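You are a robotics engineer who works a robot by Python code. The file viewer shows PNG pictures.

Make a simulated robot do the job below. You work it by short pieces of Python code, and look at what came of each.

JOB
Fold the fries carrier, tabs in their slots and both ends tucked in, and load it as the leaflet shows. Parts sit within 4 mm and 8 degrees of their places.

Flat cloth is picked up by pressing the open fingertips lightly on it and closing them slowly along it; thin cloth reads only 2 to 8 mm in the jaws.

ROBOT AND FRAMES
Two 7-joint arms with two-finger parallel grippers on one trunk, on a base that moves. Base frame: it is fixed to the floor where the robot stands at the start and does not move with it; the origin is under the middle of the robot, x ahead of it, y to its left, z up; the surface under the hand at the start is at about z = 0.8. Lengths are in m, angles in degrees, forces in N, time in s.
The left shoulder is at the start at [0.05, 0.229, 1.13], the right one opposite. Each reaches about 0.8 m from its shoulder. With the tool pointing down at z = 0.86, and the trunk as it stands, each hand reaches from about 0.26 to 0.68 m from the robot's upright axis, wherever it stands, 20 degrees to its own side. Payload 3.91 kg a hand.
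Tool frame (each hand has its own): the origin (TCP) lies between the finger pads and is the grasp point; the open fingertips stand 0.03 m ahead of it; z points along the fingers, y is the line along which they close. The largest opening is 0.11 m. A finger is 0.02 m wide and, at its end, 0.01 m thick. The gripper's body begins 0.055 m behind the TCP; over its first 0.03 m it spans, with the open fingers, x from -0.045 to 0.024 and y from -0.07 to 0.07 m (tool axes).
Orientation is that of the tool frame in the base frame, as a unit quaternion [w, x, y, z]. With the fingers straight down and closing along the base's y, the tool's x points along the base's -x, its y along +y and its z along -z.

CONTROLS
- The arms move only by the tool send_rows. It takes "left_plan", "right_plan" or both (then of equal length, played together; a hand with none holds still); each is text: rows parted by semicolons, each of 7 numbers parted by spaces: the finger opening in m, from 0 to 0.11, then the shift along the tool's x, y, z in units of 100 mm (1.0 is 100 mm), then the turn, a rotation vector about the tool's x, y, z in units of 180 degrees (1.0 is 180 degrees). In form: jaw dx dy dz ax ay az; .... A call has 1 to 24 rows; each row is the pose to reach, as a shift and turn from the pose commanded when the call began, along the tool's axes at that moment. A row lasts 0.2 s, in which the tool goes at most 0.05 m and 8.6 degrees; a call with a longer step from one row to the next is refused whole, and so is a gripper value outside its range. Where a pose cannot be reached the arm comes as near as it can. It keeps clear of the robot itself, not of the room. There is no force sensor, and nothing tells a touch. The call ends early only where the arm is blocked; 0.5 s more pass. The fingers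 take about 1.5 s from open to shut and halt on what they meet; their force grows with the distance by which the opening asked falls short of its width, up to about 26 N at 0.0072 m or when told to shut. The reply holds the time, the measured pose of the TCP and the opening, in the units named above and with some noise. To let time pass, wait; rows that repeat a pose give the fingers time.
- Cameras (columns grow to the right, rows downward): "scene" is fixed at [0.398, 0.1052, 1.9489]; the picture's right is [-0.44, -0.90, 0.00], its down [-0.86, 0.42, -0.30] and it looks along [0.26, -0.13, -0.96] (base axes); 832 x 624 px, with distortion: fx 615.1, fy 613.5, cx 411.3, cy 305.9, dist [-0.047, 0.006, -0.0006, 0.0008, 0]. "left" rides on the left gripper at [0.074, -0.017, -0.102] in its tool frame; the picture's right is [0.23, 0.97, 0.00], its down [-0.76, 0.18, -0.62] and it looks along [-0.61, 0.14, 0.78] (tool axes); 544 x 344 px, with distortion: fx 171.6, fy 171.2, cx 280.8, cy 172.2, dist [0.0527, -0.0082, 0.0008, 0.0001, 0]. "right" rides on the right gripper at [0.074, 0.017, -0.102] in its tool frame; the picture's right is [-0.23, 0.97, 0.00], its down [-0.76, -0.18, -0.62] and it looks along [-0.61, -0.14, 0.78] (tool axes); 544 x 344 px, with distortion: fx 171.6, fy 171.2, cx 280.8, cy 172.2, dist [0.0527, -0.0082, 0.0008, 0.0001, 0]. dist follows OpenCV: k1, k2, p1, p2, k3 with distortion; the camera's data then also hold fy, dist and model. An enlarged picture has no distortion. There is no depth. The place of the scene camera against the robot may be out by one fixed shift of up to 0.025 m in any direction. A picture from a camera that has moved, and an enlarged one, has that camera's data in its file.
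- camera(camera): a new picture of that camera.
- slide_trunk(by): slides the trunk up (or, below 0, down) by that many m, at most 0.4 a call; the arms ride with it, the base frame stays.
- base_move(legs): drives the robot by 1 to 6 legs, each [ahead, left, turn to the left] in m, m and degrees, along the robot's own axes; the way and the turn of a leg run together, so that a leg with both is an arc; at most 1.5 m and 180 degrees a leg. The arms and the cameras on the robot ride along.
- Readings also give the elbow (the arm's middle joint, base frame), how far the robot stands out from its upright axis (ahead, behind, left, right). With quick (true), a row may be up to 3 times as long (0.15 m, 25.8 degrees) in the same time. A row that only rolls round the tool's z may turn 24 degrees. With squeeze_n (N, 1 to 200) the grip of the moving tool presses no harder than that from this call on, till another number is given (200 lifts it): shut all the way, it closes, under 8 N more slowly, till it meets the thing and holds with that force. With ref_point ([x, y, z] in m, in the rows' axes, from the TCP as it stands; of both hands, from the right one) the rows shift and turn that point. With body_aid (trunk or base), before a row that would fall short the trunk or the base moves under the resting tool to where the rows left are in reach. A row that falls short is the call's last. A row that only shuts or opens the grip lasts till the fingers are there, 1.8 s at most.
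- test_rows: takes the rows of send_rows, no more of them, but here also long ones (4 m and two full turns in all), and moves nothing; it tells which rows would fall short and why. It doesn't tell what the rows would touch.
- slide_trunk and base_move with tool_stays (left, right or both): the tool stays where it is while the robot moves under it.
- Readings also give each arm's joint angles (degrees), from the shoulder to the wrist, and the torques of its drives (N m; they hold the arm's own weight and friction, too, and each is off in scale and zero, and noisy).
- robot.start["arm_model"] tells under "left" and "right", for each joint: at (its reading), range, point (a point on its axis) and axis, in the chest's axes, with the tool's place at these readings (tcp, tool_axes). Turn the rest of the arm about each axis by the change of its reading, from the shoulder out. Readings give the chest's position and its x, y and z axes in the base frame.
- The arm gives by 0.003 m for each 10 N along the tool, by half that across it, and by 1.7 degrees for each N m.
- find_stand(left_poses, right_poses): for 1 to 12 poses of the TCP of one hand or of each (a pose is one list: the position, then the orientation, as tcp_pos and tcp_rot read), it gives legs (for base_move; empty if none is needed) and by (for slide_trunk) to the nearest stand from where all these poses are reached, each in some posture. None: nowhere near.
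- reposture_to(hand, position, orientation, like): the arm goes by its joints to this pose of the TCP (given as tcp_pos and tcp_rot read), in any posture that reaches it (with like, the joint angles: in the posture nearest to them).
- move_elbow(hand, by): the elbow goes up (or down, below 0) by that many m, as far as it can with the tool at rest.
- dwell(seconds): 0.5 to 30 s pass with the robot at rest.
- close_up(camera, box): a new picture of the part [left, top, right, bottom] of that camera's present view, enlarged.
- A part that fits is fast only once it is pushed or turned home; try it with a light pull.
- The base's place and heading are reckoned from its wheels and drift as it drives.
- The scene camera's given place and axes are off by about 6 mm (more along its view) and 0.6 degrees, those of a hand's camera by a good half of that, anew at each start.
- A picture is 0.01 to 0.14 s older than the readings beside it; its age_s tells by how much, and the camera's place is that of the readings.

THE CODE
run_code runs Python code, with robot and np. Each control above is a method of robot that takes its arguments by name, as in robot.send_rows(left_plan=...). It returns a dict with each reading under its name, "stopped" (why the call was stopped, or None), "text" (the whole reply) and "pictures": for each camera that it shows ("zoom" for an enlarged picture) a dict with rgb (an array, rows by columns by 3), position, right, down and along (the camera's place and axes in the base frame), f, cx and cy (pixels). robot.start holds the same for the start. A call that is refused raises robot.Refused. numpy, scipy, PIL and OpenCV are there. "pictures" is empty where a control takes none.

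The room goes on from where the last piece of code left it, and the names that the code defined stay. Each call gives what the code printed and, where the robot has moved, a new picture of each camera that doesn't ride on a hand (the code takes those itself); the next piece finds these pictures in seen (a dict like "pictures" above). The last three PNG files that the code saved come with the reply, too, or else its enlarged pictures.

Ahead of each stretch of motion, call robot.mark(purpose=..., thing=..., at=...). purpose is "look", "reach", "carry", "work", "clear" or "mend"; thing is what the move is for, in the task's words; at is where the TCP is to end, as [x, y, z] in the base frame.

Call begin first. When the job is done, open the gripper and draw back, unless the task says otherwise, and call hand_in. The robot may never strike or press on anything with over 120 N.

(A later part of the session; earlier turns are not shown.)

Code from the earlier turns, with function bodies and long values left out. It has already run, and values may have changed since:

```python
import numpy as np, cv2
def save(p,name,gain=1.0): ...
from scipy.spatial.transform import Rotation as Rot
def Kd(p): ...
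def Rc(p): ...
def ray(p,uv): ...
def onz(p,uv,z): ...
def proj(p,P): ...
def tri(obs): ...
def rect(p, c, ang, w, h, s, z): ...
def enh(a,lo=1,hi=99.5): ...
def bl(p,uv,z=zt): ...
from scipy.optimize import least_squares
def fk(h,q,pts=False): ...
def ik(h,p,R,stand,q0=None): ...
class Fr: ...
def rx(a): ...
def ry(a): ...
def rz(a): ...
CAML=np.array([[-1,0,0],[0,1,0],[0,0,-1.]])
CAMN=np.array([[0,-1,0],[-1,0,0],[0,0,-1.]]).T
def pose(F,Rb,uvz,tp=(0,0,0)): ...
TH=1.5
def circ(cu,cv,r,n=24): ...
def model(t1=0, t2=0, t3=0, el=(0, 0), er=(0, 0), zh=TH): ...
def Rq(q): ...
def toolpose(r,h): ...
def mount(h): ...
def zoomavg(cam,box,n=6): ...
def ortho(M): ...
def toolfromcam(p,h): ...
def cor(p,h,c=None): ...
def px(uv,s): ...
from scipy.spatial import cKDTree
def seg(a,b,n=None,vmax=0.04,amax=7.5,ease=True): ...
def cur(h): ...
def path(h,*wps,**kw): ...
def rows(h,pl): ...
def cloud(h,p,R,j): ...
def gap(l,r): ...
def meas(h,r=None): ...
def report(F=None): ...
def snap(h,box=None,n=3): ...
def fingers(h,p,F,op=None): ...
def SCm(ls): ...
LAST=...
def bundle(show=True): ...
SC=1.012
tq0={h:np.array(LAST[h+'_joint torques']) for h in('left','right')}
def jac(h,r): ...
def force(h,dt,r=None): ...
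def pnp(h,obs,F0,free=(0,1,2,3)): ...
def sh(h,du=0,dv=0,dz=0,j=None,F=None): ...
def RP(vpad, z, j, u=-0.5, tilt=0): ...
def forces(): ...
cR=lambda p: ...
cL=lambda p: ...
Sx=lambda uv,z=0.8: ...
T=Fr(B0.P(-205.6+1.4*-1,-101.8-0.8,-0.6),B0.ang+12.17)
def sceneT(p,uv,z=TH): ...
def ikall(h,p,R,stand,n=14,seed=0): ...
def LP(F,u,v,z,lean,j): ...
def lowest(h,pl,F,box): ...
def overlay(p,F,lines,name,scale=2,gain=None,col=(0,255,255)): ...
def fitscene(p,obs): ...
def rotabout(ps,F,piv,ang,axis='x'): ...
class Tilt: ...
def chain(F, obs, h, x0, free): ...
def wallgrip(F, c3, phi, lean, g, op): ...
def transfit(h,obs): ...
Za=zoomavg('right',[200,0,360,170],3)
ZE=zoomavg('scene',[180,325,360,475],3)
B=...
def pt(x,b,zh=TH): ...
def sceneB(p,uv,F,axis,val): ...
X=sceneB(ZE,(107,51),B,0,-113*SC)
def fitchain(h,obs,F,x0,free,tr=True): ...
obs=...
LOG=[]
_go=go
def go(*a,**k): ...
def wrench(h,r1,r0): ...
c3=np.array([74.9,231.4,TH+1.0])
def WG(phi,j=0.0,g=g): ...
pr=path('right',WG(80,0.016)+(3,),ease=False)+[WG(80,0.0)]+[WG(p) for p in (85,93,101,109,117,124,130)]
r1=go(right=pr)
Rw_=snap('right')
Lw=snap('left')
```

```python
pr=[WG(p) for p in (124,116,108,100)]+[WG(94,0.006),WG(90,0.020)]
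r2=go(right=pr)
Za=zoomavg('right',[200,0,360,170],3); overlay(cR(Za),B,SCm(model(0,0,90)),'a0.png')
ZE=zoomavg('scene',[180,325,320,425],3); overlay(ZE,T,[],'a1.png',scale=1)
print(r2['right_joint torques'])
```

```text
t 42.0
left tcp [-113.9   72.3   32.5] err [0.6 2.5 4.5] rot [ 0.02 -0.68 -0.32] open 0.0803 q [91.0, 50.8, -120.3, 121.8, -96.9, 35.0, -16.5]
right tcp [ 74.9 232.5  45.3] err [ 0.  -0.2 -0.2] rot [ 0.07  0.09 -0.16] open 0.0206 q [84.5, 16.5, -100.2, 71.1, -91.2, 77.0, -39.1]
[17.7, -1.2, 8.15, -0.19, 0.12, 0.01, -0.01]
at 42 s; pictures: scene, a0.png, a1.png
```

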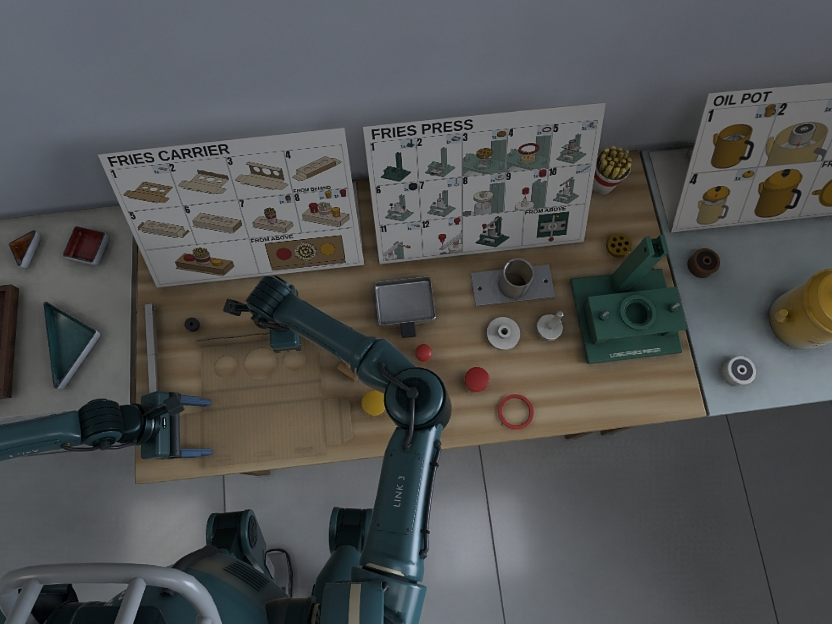

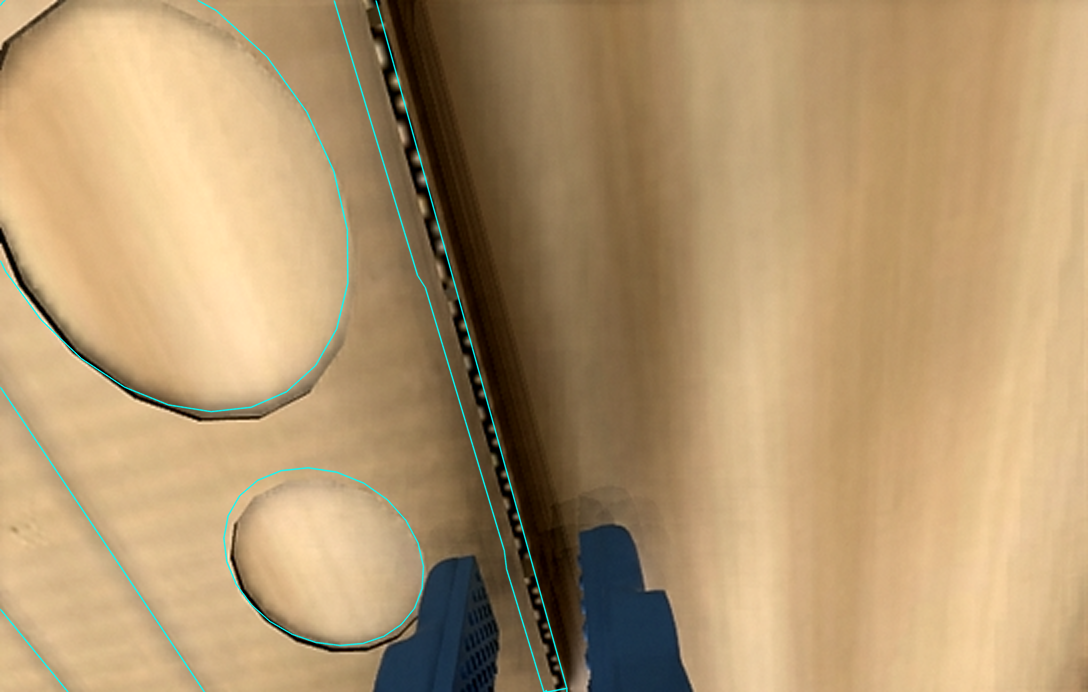

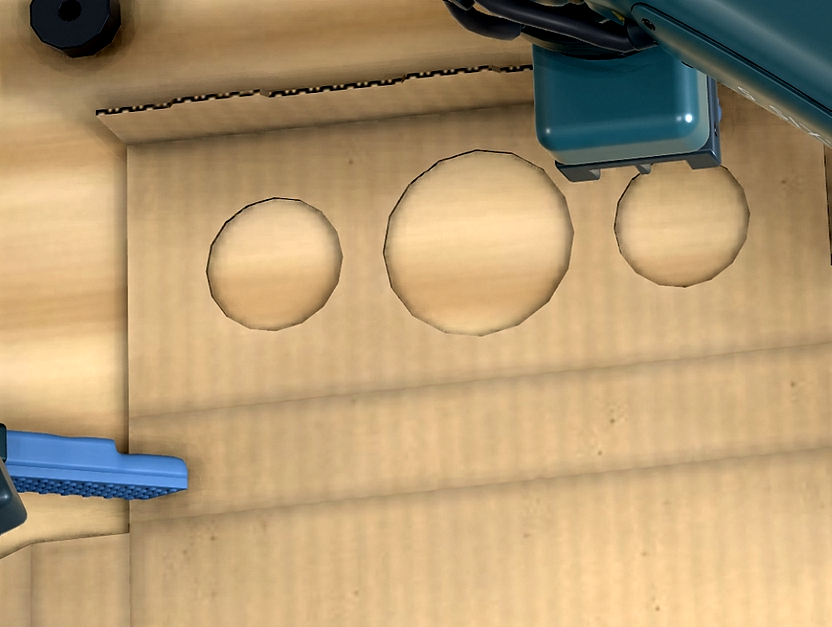

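```python
B=fitscene(ZE,[((127,146),(-113,228.7)),((130,532),(-113,101.3)),((274.5,264),(-66,183.3)),((479,243),(0,183.3)),((682,222),(66,183.3))])
X=sceneB(ZE,(97,115),B,0,-113*SC); print(X,np.degrees(np.arctan2(X[2]-TH,X[1]-231.4)),np.hypot(X[2]-TH,X[1]-231.4))
print(onz(ZE,[(97,115),(96,110)],0.83))
```

```text
origin in T [238.7435  14.6128] angle -0.2037839052959358 res 0.8
[-114.356   233.9414   30.9094] 85.06111279963731 29.51898932209165
[[0.8241 0.3474 0.83  ]
 [0.8258 0.3471 0.83  ]]
at 42 s; pictures: none, as the robot has not moved
```

```python
print(tq0['left'], 'q L hover 77.4,40.9,-96,82,-52.7,54.8')
tl=tq0['left']; print('L mgl',np.hypot(tl[5],tl[4]/np.sin(np.radians(54.8)))/np.sin(np.radians(45)))
print('R',np.hypot(0.81,0.8/np.sin(np.radians(67.2)))/np.sin(np.radians(40)))
stand=(0.3346,0.4579,-23.9,LAST['chest position'][2])
def dvec(a): return np.array([0,np.cos(np.radians(a)),np.sin(np.radians(a))])
def cre(t1,t2):
    c2=np.array([0,105.75,TH])+34.2*dvec(t1); return c2,c2+91.5*dvec(t1+t2)
def wall2(t1,t2,t3,gam=0,u=74.9,g=13):
    c2,c3_=cre(t1,t2); psi=t1+t2+t3
    return pose(B,rx(psi-90)@ry(gam)@CAML,c3_+[u,0,0]+g*dvec(psi),(0,-1.25,30))
def top2(t1,t2,beta=60,u=103,w=42):
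    c2,_=cre(t1,t2); th=t1+t2
    return pose(B,rx(th-90)@ry(90-beta)@CAML,c2+[u,0,0]+w*dvec(th),(0,-1.25,30))
q=LAST['right_joint angles']
for gam in (0,25,40):
    q=LAST['right_joint angles']; print('gam',gam)
    for t2,t3 in ((0,86),(30,80),(60,70),(85,60),(100,60),(110,62)):
        q,e=ik('right',*wall2(0,t2,t3,gam),stand,q); print('  ',t2,t3,np.round(q),round(e,1))
for beta in (60,45):
  q=LAST['right_joint angles']; print('beta',beta)
  for t1,t2 in ((0,50),(0,90),(0,115),(0,135),(45,95),(60,90)):
    ps=top2(t1,t2,beta); q,e=ik('right',*ps,stand,q); c=T.inv(cloud('right',*ps,0)); 
    near=np.hypot(c[:,0]-453,c[:,1]-95)<32
    print('  ',t1,t2,np.round(q),round(e,1),'low',np.round(c[c[:,2].argmin()]),'cup',np.round(c[near,2].min()) if near.any() else None)
```

```text
[12.93  0.25  7.17  0.35  0.51 -0.15 -0.05] q L hover 77.4,40.9,-96,82,-52.7,54.8
L mgl 0.9077787843769402
R 1.846789208195449
gam 0
   0 86 [ 84.  14. -99.  65. -88.  80. -43.] 0.0
   30 80 [  88.   27. -100.   99. -113.   73.  -17.] 0.0
   60 70 [  92.   31. -107.  122. -139.   77.    7.] 0.0
   85 60 [  99.   24. -124.  134. -158.   87.   32.] 0.0
   100 60 [ 106.   -1. -144.  136. -161.  103.   64.] 7.4
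   110 62 [ 102.   -6. -144.  133. -161.  112.   65.] 42.6
gam 25
   0 86 [ 75.  26. -87.  69. -78.  70. -56.] 0.0
   30 80 [  74.   41.  -85.  101. -104.   55.  -39.] 0.0
   60 70 [  62.   49.  -77.  123. -137.   54.  -24.] 0.0
   85 60 [  20.   42.  -43.  136. -161.   61.  -42.] 0.0
   100 60 [ -19.    4.  -13.  138. -159.   50. -101.] 0.0
   110 62 [ -29.    3.  -11.  135. -143.   30. -125.] 0.0
gam 40
   0 86 [ 68.  30. -80.  67. -69.  66. -68.] 0.0
   30 80 [ 65.  45. -77.  96. -88.  47. -60.] 0.0
   60 70 [  54.   54.  -70.  117. -116.   37.  -48.] 0.0
   85 60 [  19.   50.  -39.  130. -136.   39.  -58.] 0.0
   100 60 [  -9.   33.  -18.  133. -134.   36.  -93.] 0.0
   110 62 [ -17.   34.  -19.  130. -124.   19. -116.] 0.0
beta 60
   0 50 [ 77.  21. -98.  48. -47.  96. -60.] 0.0 low [351. 187.  23.] cup None
   0 90 [ 74.  48. -87. 102. -81.  61. -46.] 0.0 low [351. 155.  38.] cup 95.0
   0 115 [  60.   58.  -81.  123. -117.   47.  -34.] 0.0 low [351. 131.  31.] cup 74.0
   0 135 [  12.   51.  -41.  130. -147.   47.  -47.] 0.0 low [423.  39.  19.] cup 65.0
   45 95 [  -5.   37.  -20.  136. -146.   55.  -66.] 0.0 low [423.  28.  33.] cup 102.0
   60 90 [ -20.   18.   -8.  137. -145.   51.  -95.] 0.0 low [423.  22.  18.] cup 125.0
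beta 45
   0 50 [ 71.  28. -89.  53. -43.  90. -60.] 0.0 low [435. 254.  10.] cup None
   0 90 [ 64.  52. -81.  98. -67.  55. -63.] 0.0 low [349. 155.  36.] cup 72.0
   0 115 [ 55.  62. -78. 115. -89.  33. -65.] 0.0 low [349. 131.  29.] cup 43.0
   0 135 [  32.   64.  -64.  122. -115.   19.  -65.] 0.0 low [434.  56.   3.] cup 20.0
   45 95 [  17.   64.  -48.  127. -120.   22.  -68.] 0.0 low [434.  46.  18.] cup 50.0
   60 90 [  -3.   57.  -31.  128. -120.   19.  -85.] 0.0 low [434.  42.   7.] cup 57.0
at 42 s; pictures: none, as the robot has not moved
```

```python
def W2(t2,t3,j=0.0,t1=0): return wall2(t1,t2,t3,0,g=11)+(j,)
pr=[W2(0,88,0.012),W2(0,88,0.0)]
for t2,t3 in ((3,88),(9,88),(16,88),(23,88),(30,87),(37,86),(42,85),(45,84)): pr.append(W2(t2,t3))
go(right=pr,test=True)
robot.mark(purpose="work",thing="fries carrier: top panel",at=list(map(float,pr[-1][0])))
r3=go(right=pr); wrench('left',r3,r2)
Rw_=snap('right'); overlay(cR(Rw_),B,SCm(model(0,45,84)),'r.png',gain=1.4)
Lw=snap('left'); overlay(cL(Lw),B,SCm(model(0,45,84)),'l.png',gain=1.4)
print(r3['right_joint torques'])
```

```text
rows 10 hand gap 0.047 9
every row is in reach
t 44.7
left tcp [-115.    70.9   33.3] err [0.5 2.  5.3] rot [ 0.72 -0.47 -0.79] open 0.0802 q [91.5, 50.7, -120.9, 122.1, -97.4, 34.7, -16.6]
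right tcp [ 74.8 180.1  99.2] err [-0.1  0.3  0.4] rot [ 0.29 -0.15 -0.23] open 0.001 q [91.7, 29.9, -109.2, 116.5, -138.4, 73.0, 6.2]
left dtorque [-0.29  0.17 -0.21 -0.72  0.24 -0.06  0.45] F [-1.3 -1.2  1.6] M [ 0.212 -0.083 -0.393]
[13.83, -1.49, 8.06, 1.29, 0.04, -0.32, -0.2]
at 45 s; pictures: scene, r.png, l.png
```

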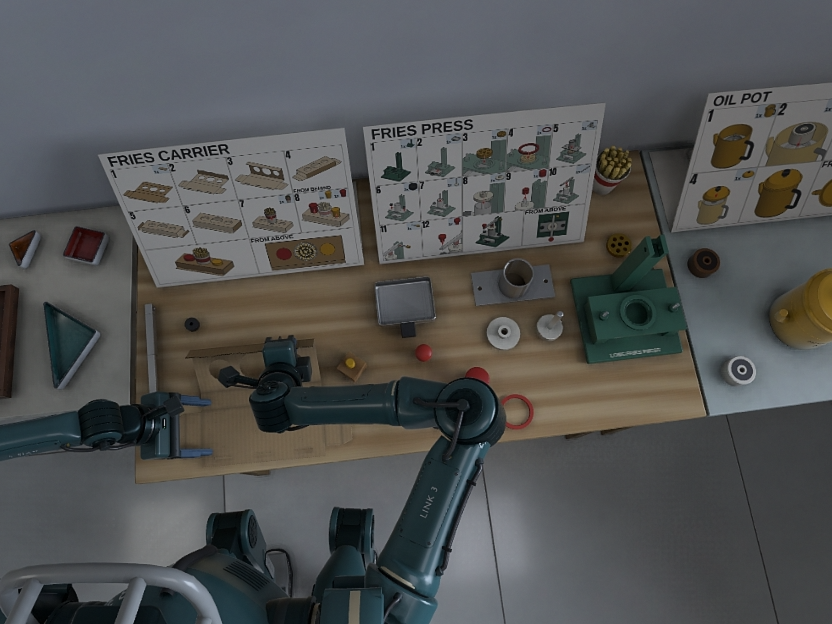

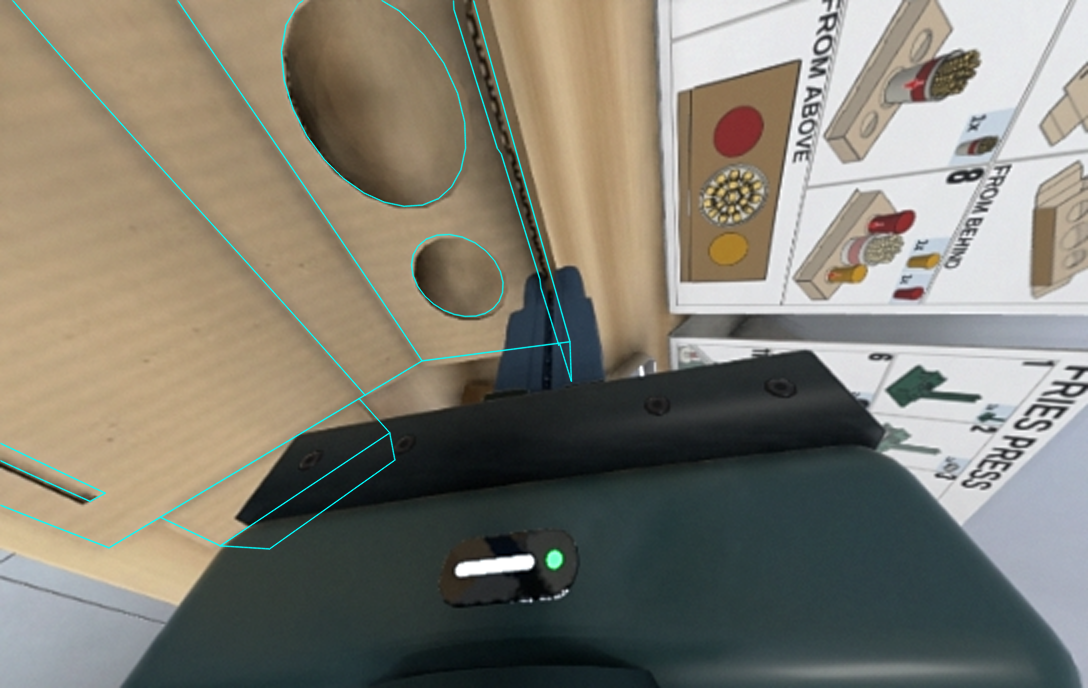

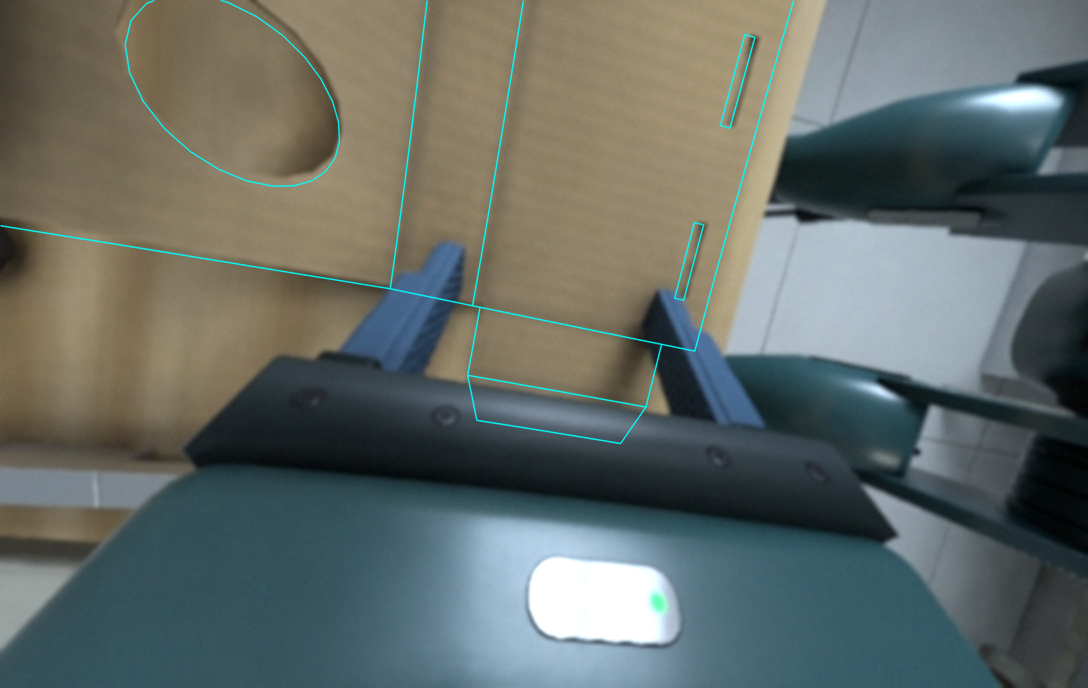

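```python
pr=[W2(t2,t3) for t2,t3 in ((49,82),(56,78),(63,74),(70,70),(77,66),(84,62),(88,60),(92,59),(96,58),(100,57))]
go(right=pr,test=True)
print([round(gap(cur('left'),p),3) for p in pr])
```

```text
rows 10 hand gap 0.043 3
every row is in reach
[np.float64(0.044), np.float64(0.044), np.float64(0.044), np.float64(0.043), np.float64(0.045), np.float64(0.05), np.float64(0.054), np.float64(0.059), np.float64(0.064), np.float64(0.071)]
at 45 s; pictures: scene
```

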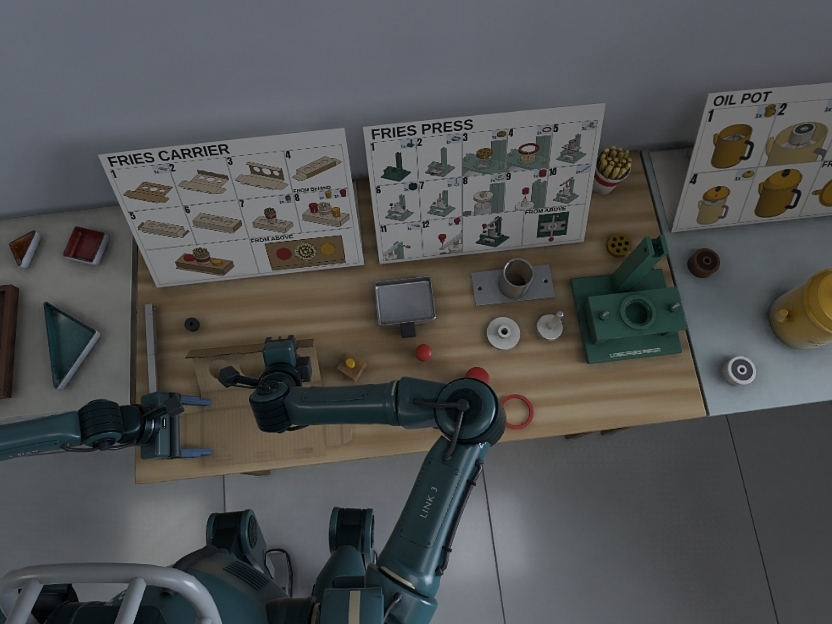

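```python
pr=[W2(t2,t3) for t2,t3 in ((49,83),(56,82),(63,81),(70,80),(77,80),(82,80),(87,80),(92,80),(97,80),(102,80))]
go(right=pr,test=True)
```

```text
rows 10 hand gap 0.041 2
right hand would fall short: row 6, 7, 8, 9, 10 (row 6: joint 3, 5 at its end (1 is at the shoulder); short by 0.004 m and 2.0 degrees; another posture of the arm reaches the last pose; with body_aid the robot looks for a place from which the rows are in reach)
at 45 s; pictures: scene
```

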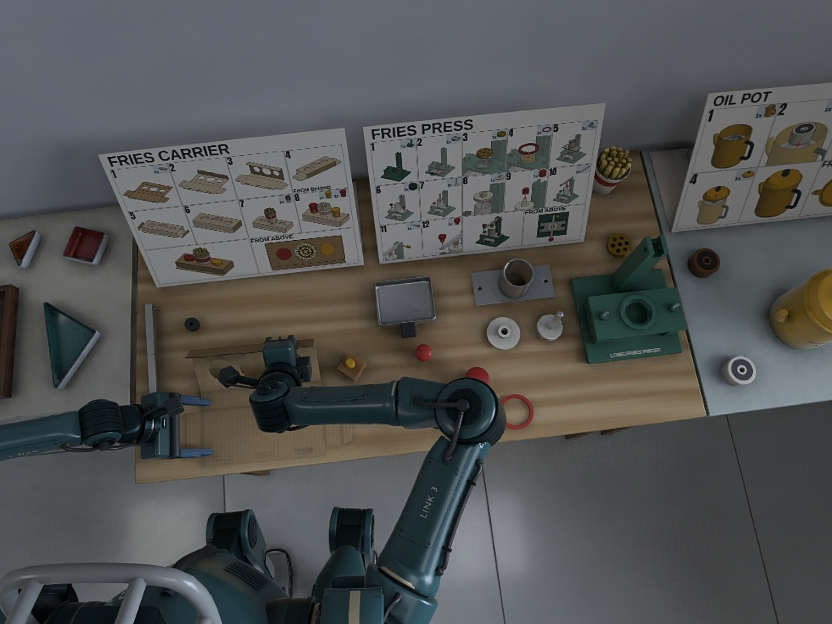

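```python
pr=[W2(t2,t3) for t2,t3 in ((49,83),(56,81),(63,79),(70,77),(77,74),(83,72),(87,70))]
go(right=pr,test=True)
r4=go(right=pr); wrench('left',r4,r2)
Rw_=snap('right'); overlay(cR(Rw_),B,SCm(model(0,87,70)),'r.png',gain=1.4)
Lw=snap('left'); overlay(cL(Lw),B,SCm(model(0,87,70)),'l.png',gain=1.4)
```

```text
rows 7 hand gap 0.041 2
every row is in reach
t 46.6
left tcp [-115.5   69.5   34.2] err [-0.1  0.5  6.2] rot [ 0.32 -0.45 -0.31] open 0.0803 q [91.0, 50.7, -120.6, 121.8, -97.3, 34.9, -16.4]
right tcp [ 74.6 106.7 110.8] err [-0.3 -0.8  0.8] rot [ 0.19  0.17 -0.12] open 0.001 q [107.5, 5.2, -143.6, 133.8, -164.0, 95.1, 58.8]
left dtorque [-0.17  0.14  0.38 -0.57  0.03 -0.35  0.1 ] F [-0.6 -1.8  1.5] M [ 0.178  0.438 -0.029]
at 47 s; pictures: scene, r.png, l.png
```

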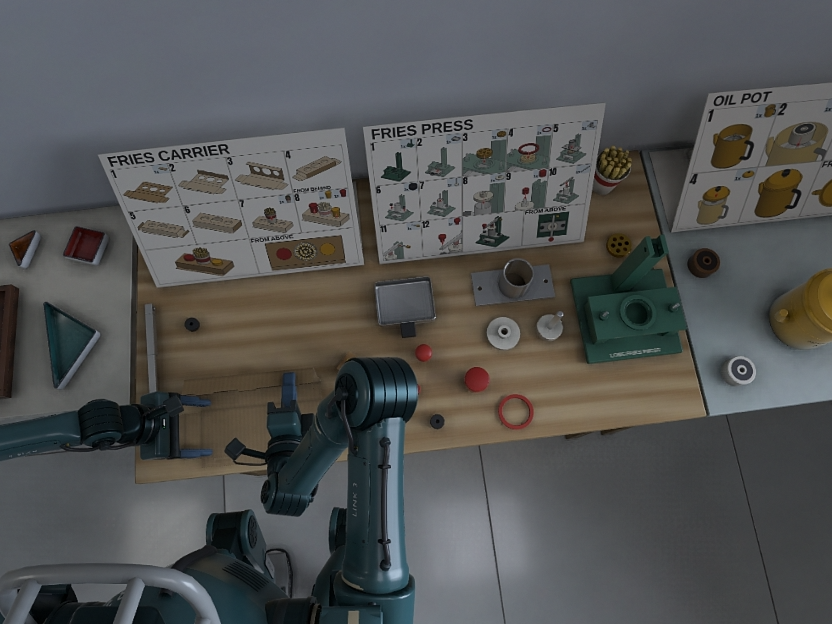

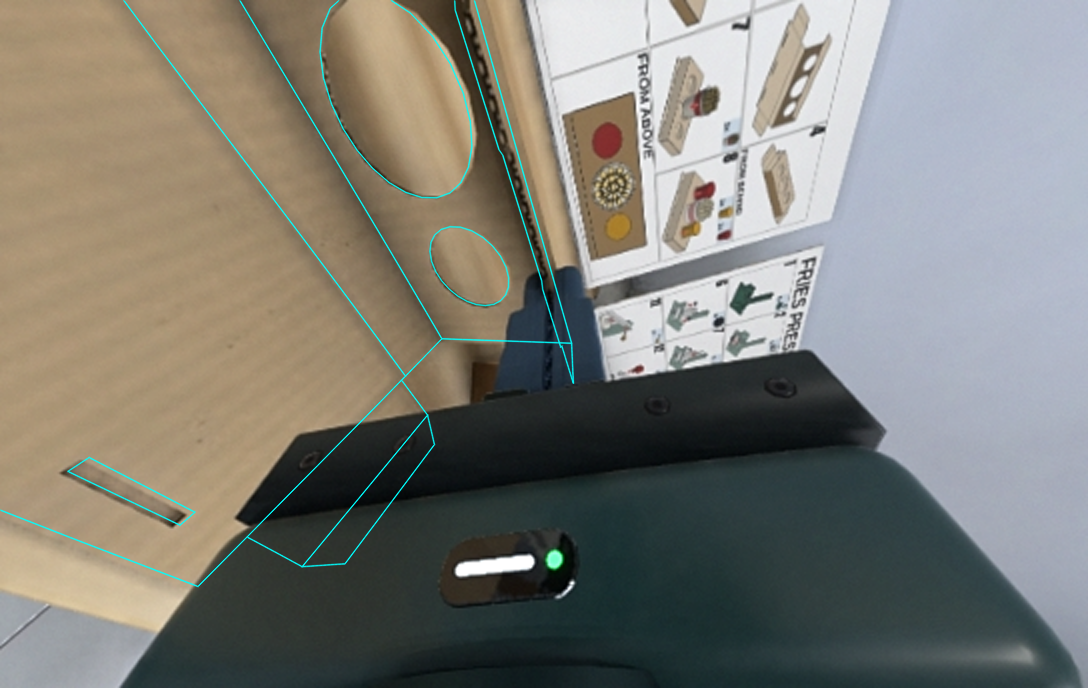

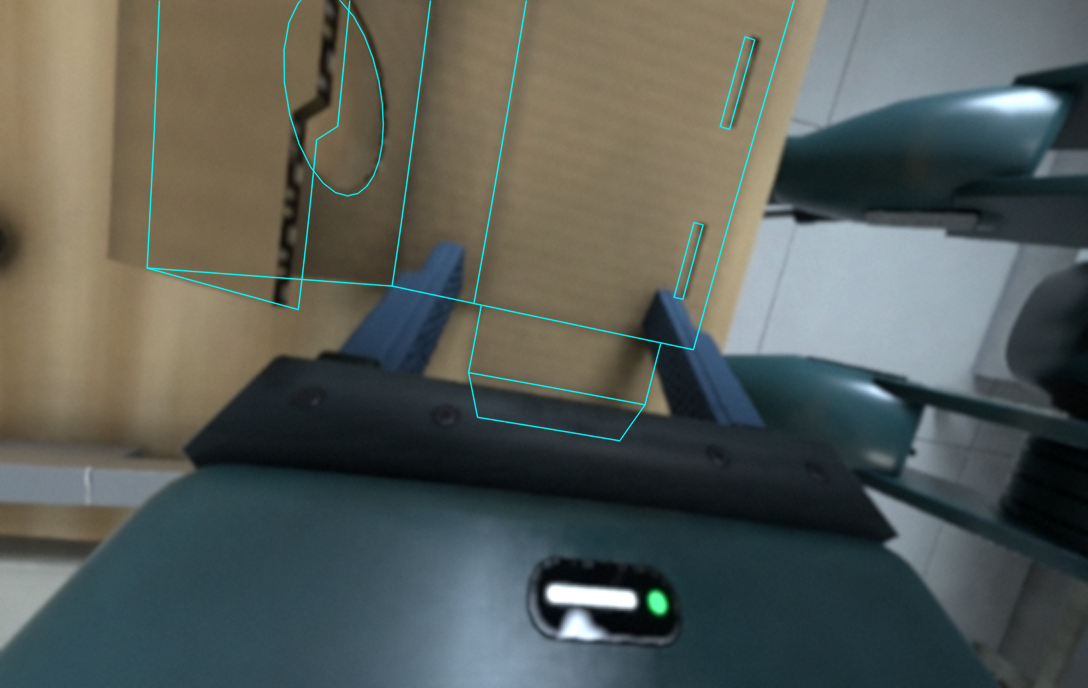

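```python
pr=[W2(t2,t3) for t2,t3 in ((83,72),(76,76),(69,80),(62,83),(56,85))]+[W2(53,86,0.012),W2(52,86,0.030)]
robot.mark(purpose="clear",thing="fries carrier: top panel",at=list(map(float,pr[-1][0])))
r5=go(right=pr)
Rw_=snap('right'); overlay(cR(Rw_),B,SCm(model(0,52,86)),'r.png',gain=1.4)
ZE=zoomavg('scene',[175,335,315,475],3); overlay(ZE,T,[],'a1.png',scale=1)
Lw=snap('left'); overlay(cL(Lw),B,SCm(model(0,52,86)),'l.png',gain=1.4)
```

```text
t 48.6
left tcp [-115.5   69.6   34. ] err [-0.   0.6  6. ] rot [ 0.17 -0.47 -0.35] open 0.0807 q [91.0, 50.7, -120.6, 121.7, -97.0, 34.9, -16.5]
right tcp [ 75.4 166.1 100.7] err [ 0.5 -0.5 -1.3] rot [ 0.03  0.13 -0.38] open 0.0295 q [111.3, 17.0, -134.9, 122.3, -146.2, 65.1, 36.2]
at 49 s; pictures: scene, r.png, a1.png, l.png
```

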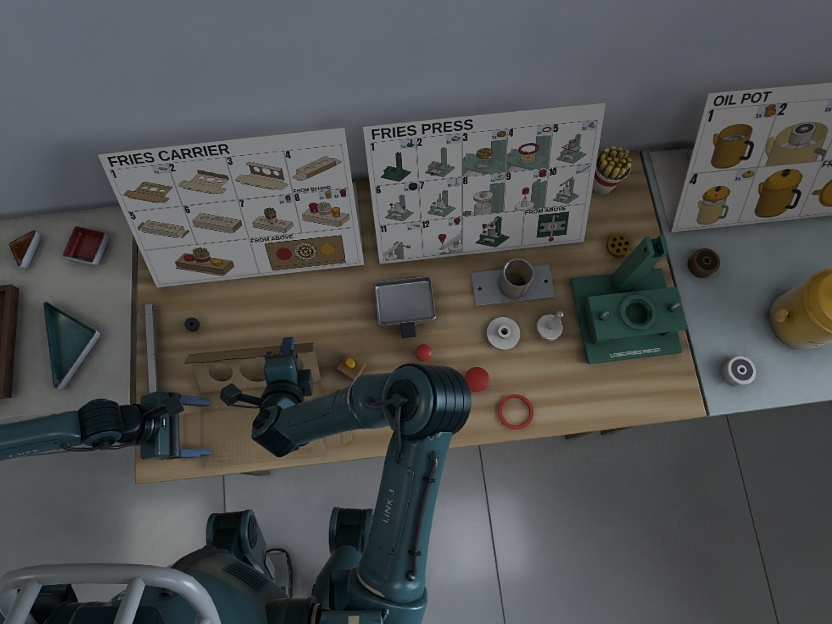

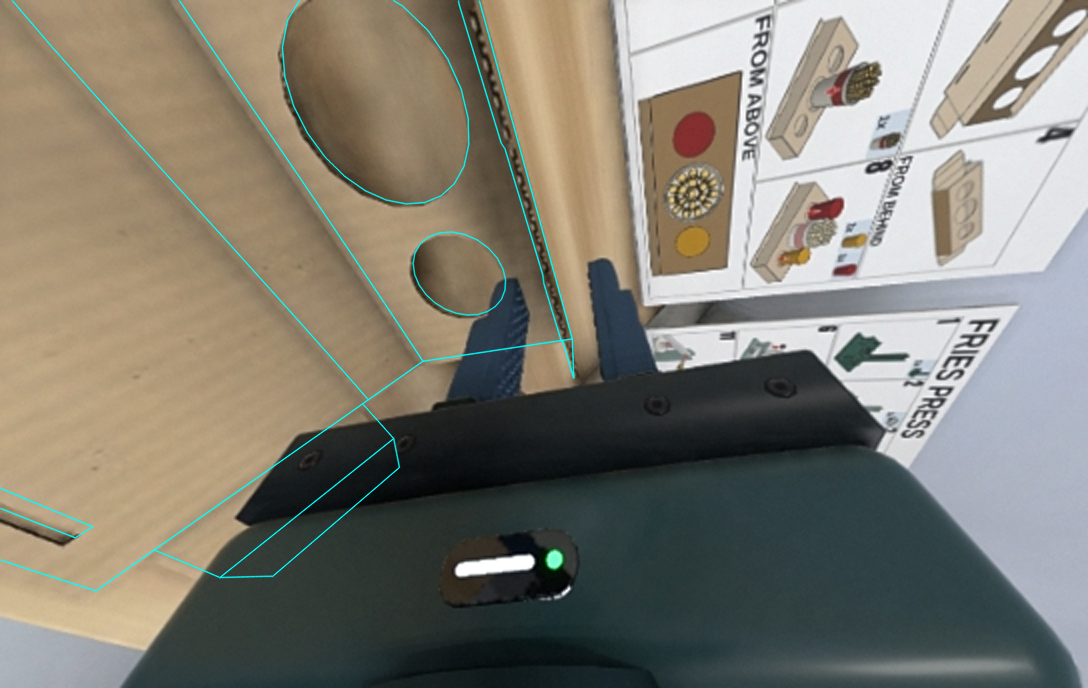

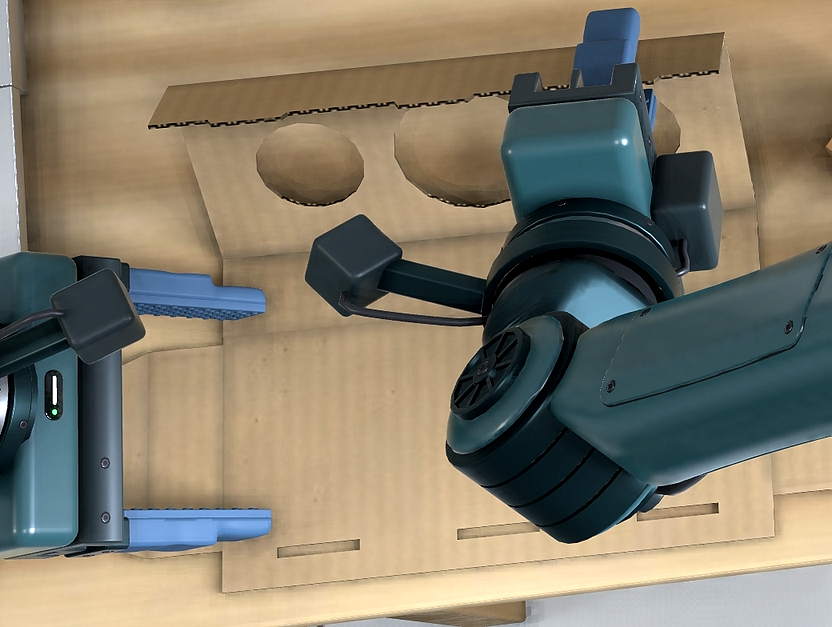

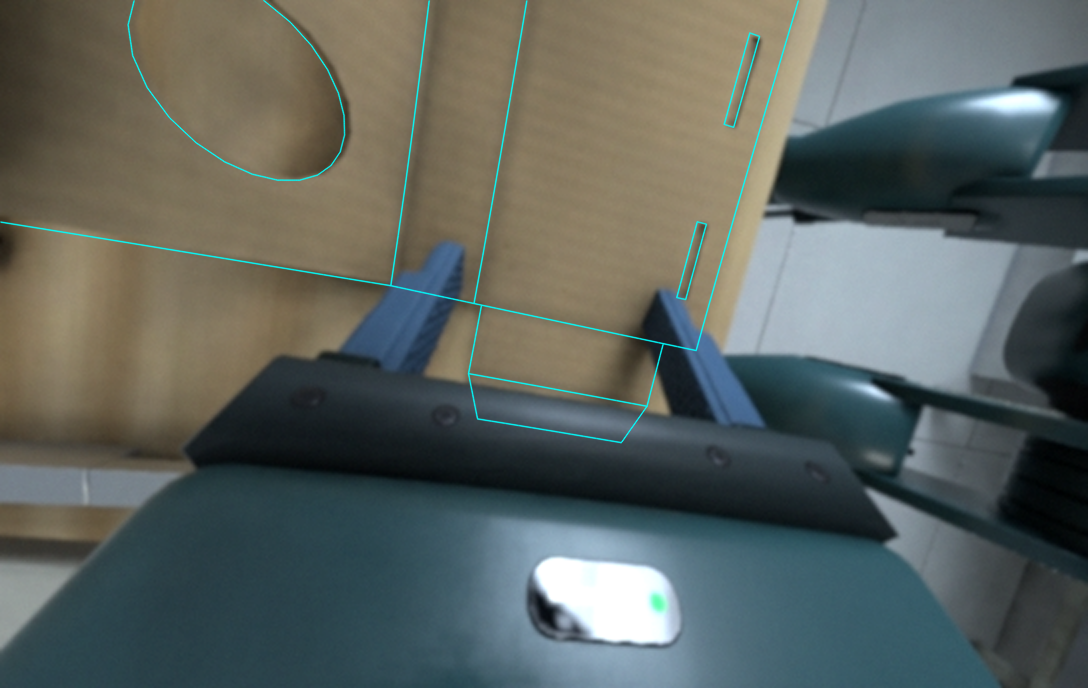

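```python
B=fitscene(ZE,[((223,593),(-113,0)),((774,536),(113,0)),((277,548),(-91,16)),((360,549),(-57,11.6)),((457,529),(-17,16)),((719,512),(91,11.6)),((222,259),(-113,138.3))])
X3=sceneB(ZE,(168,86),B,0,-113*SC); X4=sceneB(ZE,(148,127),B,0,-113*SC)
print(X3,X4)
def angs(X3,X4): 
    t2=np.degrees(np.arctan2(X3[2]-TH,X3[1]-140)); return t2,np.hypot(X3[2]-TH,X3[1]-140),np.degrees(np.arctan2(X4[2]-X3[2],X4[1]-X3[1]))-t2,np.linalg.norm(X4-X3)
print(angs(X3,X4))
Za=zoomavg('right',[200,0,360,170],3); overlay(cR(Za),B,SCm(model(0,51,85)),'a0.png')
```

```text
origin in T [237.5856  13.9889] angle -0.4853452433391019 res 0.5
[-114.356   200.5897   68.4865] [-114.356   178.571    90.9865]
(np.float64(47.870466796549806), np.float64(90.32326219760377), np.float64(86.51007192568434), np.float64(31.481334595299092))
at 49 s; pictures: a0.png
```

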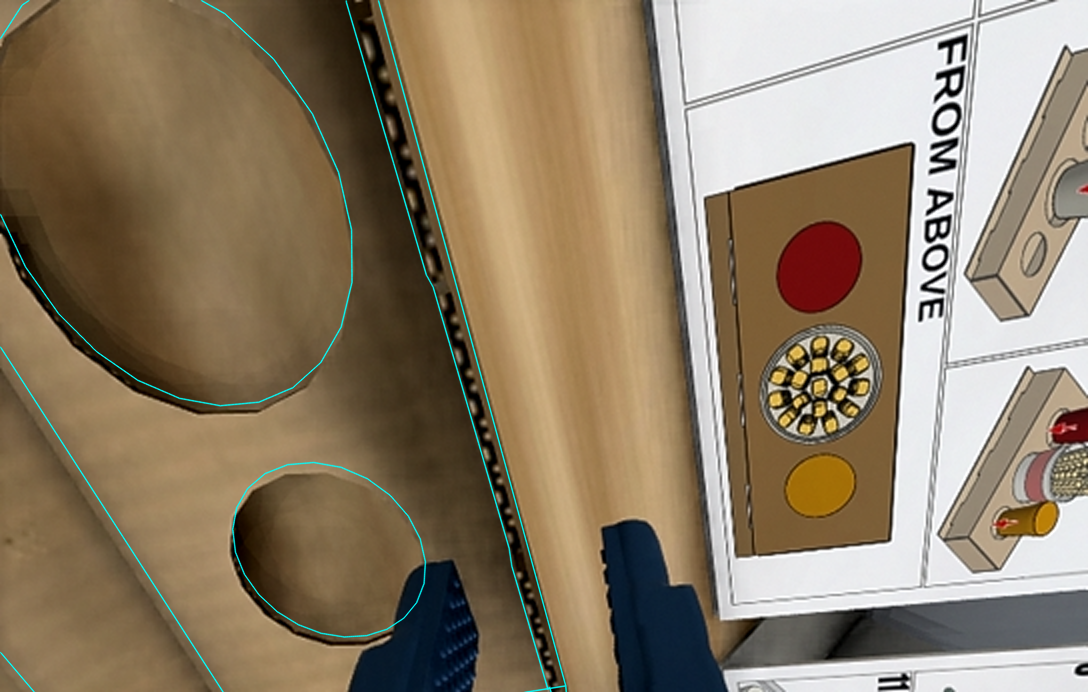

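```python
def blankcloud(F,*ang,**k):
    P=[]
    c2,c3_=cre(ang[0],ang[1]); c1=np.array([0,105.75,TH]); e=c3_+34.2*dvec(sum(ang[:3]))
    for a_,b_ in ((c1,c2),(c2,c3_),(c3_,e)):
        for s in np.linspace(0,1,int(np.linalg.norm(b_-a_)/3)+2):
            for u in np.linspace(-114.4,114.4,77): P.append(a_+(b_-a_)*s+[u,0,0])
    return F.o+np.array(P)@F.M.T/1000
def clear(h,pl,cl):
    t=cKDTree(cl); return np.round([t.query(cloud(h,*p))[0].min()*1000 for p in pl])
def RN(v,z,j=0.070,u=0,lean=0): return pose(B,rx(lean)@CAMN,(u,v,z),(10,0,30))+(j,)
p0,R0,_=cur('right')
w1=(p0-R0[:,2]*0.032,R0,0.030)
Rmid=R0@Rot.from_rotvec(Rot.from_matrix(R0.T@(B.M@CAMN)).as_rotvec()*0.6).as_matrix()
w2=(B.P(35,190,150),Rmid,0.045)
pr=path('right',w1+(2,),w2+(9,),RN(212,98,0.066)+(6,),RN(208,55)+(3,),ease=False)
pl=path('left',LP(B,-110,66,9,32,0.075)+(2,),LP(B,-113,58,8,45,0.048)+(4,),LP(B,-113,58,-3.5,45,0.048)+(2,),ease=False)
go(pl,pr,test=True)
print(clear('right',pr,blankcloud(B,0,49,86)), lowest('left',pl,T,(20,55,140,175)))
def push(t1,t2,w=78.0):
    th=t1+t2; c2,c3_=cre(t1,t2); n=dvec(th-90); off=np.array([0,0,-0.7])+0.9*n
    if th<90: 
        c=c3_+off; return RN(c[1],c[2]-(91.5-w))
    c=c2+w*dvec(th)+off; return RN(c[1],c[2])
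PP=[(0,49),(4,54),(10,60),(17,66),(22,69),(28,72),(35,74),(42,76),(49,77),(56,79),(63,80),(69,81),(74,83),(78,84)]
print([np.round(B.inv(push(*a)[0])[1:]) for a in PP])
print([round(gap(pl[-1],push(*a)),3) for a in PP])
print([clear('left',[pl[-1]],blankcloud(B,*a,86))[0] for a in PP+[(85,87),(90,90)]])
```

```text
rows 20 hand gap 0.045 0
every row is in reach
[15. 20. 15. 12.  8.  8.  7.  8. 10. 12. 15. 13. 13. 16. 19. 23. 28. 17.  9.  8.] 31.85533905932747
[array([211.,  86.]), array([199.,  97.]), array([182., 109.]), array([160., 118.]), array([147., 122.]), array([133., 124.]), array([119., 124.]), array([105., 123.]), array([ 93., 120.]), array([ 80., 115.]), array([ 70., 109.]), array([ 61., 103.]), array([54., 95.]), array([49., 89.])]
[np.float64(0.087), np.float64(0.089), np.float64(0.082), np.float64(0.067), np.float64(0.059), np.float64(0.053), np.float64(0.051), np.float64(0.05), np.float64(0.049), np.float64(0.048), np.float64(0.048), np.float64(0.048), np.float64(0.048), np.float64(0.048)]
[np.float64(14.0), np.float64(14.0), np.float64(14.0), np.float64(14.0), np.float64(14.0), np.float64(14.0), np.float64(14.0), np.float64(14.0), np.float64(14.0), np.float64(14.0), np.float64(14.0), np.float64(13.0), np.float64(10.0), np.float64(7.0), np.float64(7.0), np.float64(7.0)]
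at 49 s; pictures: scene
```

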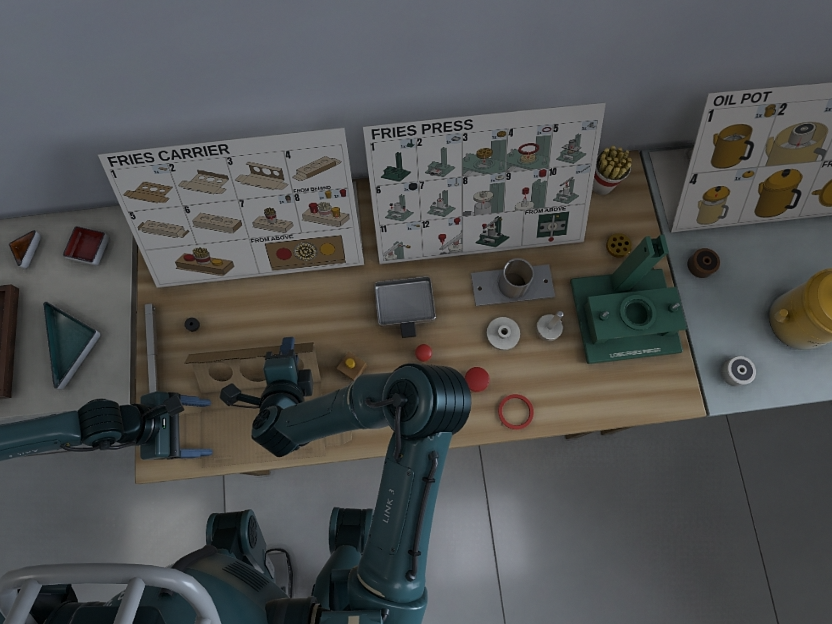

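```python
w2=(B.P(35,190,160),Rmid,0.045)
pr=path('right',w1+(2,),w2+(9,),RN(212,100,0.066)+(6,),RN(208,55)+(3,),ease=False)
pl=path('left',LP(B,-110,66,9,32,0.075)+(2,),LP(B,-112.5,56,8,45,0.048)+(4,),LP(B,-112.5,56,-3.5,45,0.048)+(2,),ease=False)
robot.mark(purpose="reach",thing="fries carrier: top panel",at=list(map(float,pr[-1][0])))
r6=go(pl,pr)
Rw_=snap('right'); overlay(cR(Rw_),B,SCm(model(0,49,86)),'r.png',gain=1.4)
Lw=snap('left'); overlay(cL(Lw),B,SCm(model(0,49,86)),'l.png',gain=1.4)
```

```text
t 53.7
left tcp [-126.9   57.    29.6] err [-0.2  1.   4.8] rot [ 0.05 -0.72 -0.05] open 0.0477 q [81.3, 60.6, -117.0, 121.0, -77.6, 23.5, -47.1]
right tcp [ -0.7 217.3  84.6] err [-0.7 -0.7 -0.4] rot [-0.25  0.07 -0.16] open 0.0698 q [99.8, 3.6, -118.5, 70.2, -69.9, 68.0, -123.7]
at 54 s; pictures: scene, r.png, l.png
```

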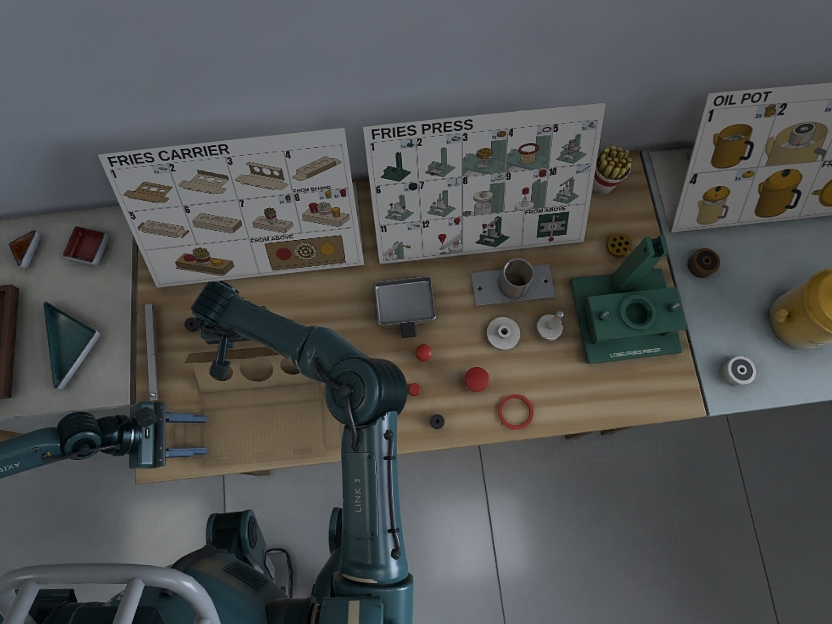

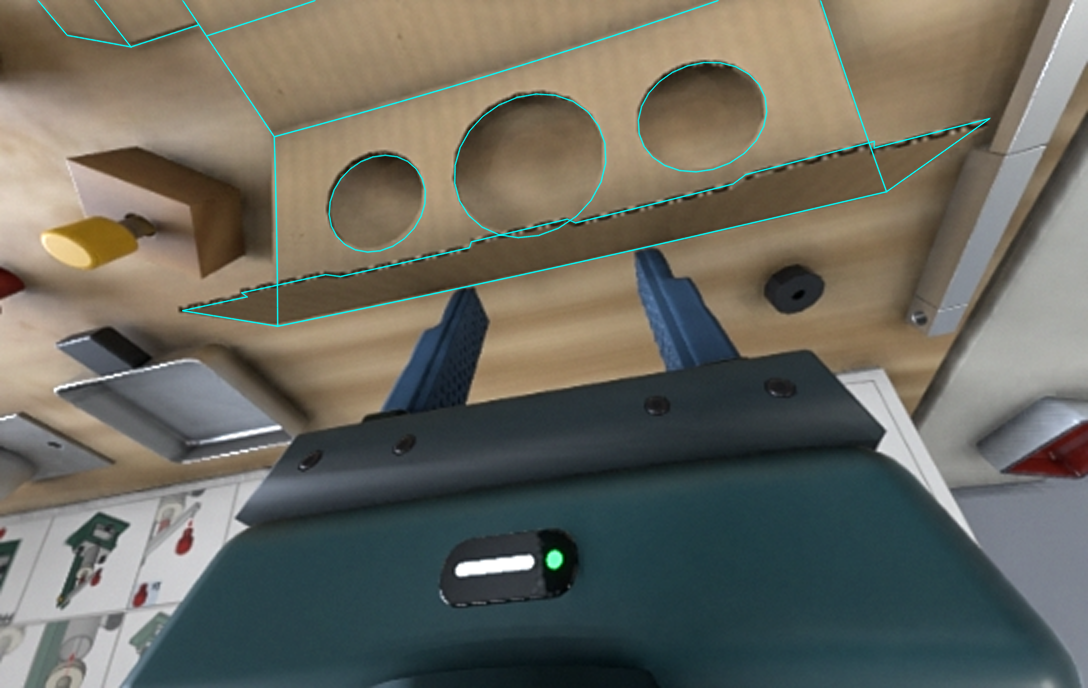

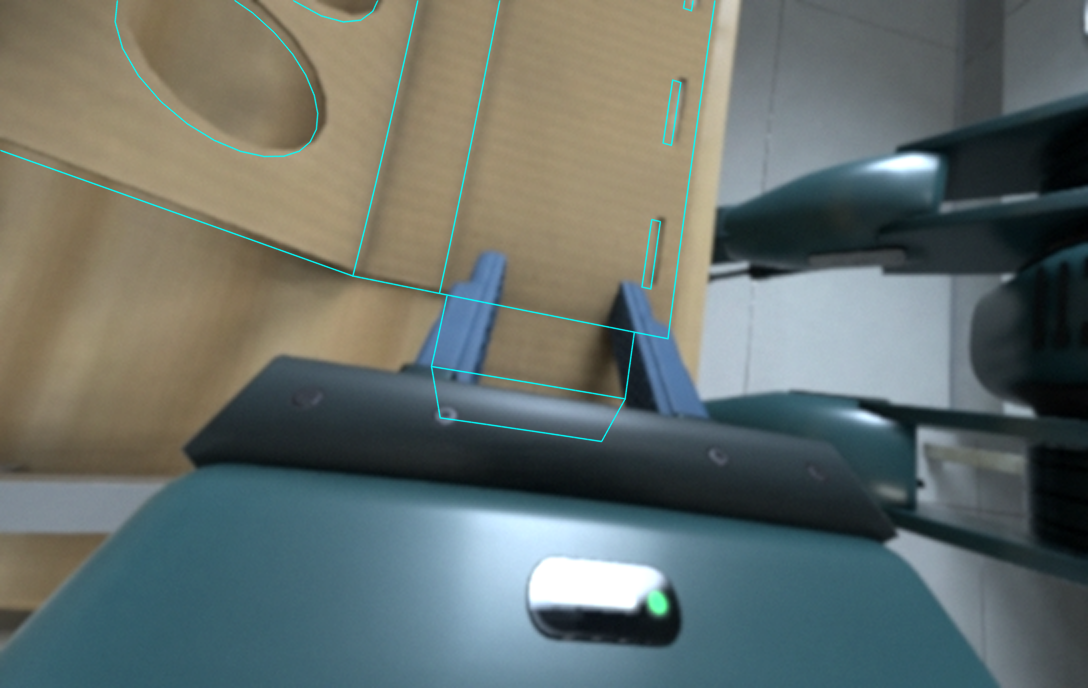

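```python
W=70.0
PP=[(0,49),(3,54),(9,60),(16,66),(22,69),(28,72),(35,74),(42,76),(49,77),(54,78)]
pr=[push(*a,w=W) for a in PP]
go(right=pr,test=True)
robot.mark(purpose="work",thing="fries carrier: back wall",at=list(map(float,pr[-1][0])))
r7=go(right=pr); wrench('left',r7,r6)
Rw_=snap('right'); overlay(cR(Rw_),B,SCm(model(54,78,86)),'r.png',gain=1.4)
Lw=snap('left'); overlay(cL(Lw),B,SCm(model(54,78,86)),'l.png',gain=1.4)
```

```text
rows 10 hand gap 0.047 9
every row is in reach
t 56.1
left tcp [-126.9   57.    29.6] err [-0.2  1.   4.8] rot [ 0.05 -0.72 -0.05] open 0.0477 q [81.4, 60.7, -116.9, 121.0, -77.6, 23.5, -47.0]
right tcp [  0.2  88.8 111.5] err [ 0.2 -0.9  0.4] rot [-0.23 -0.04 -0.16] open 0.0694 q [111.0, 10.7, -119.1, 104.7, -74.1, 61.8, -99.1]
left dtorque [ 0.15  0.11  0.13 -0.03 -0.01  0.03 -0.01] F [ 0.5 -0.2 -0.5] M [ 0.043 -0.001  0.066]
at 56 s; pictures: scene, r.png, l.png
```

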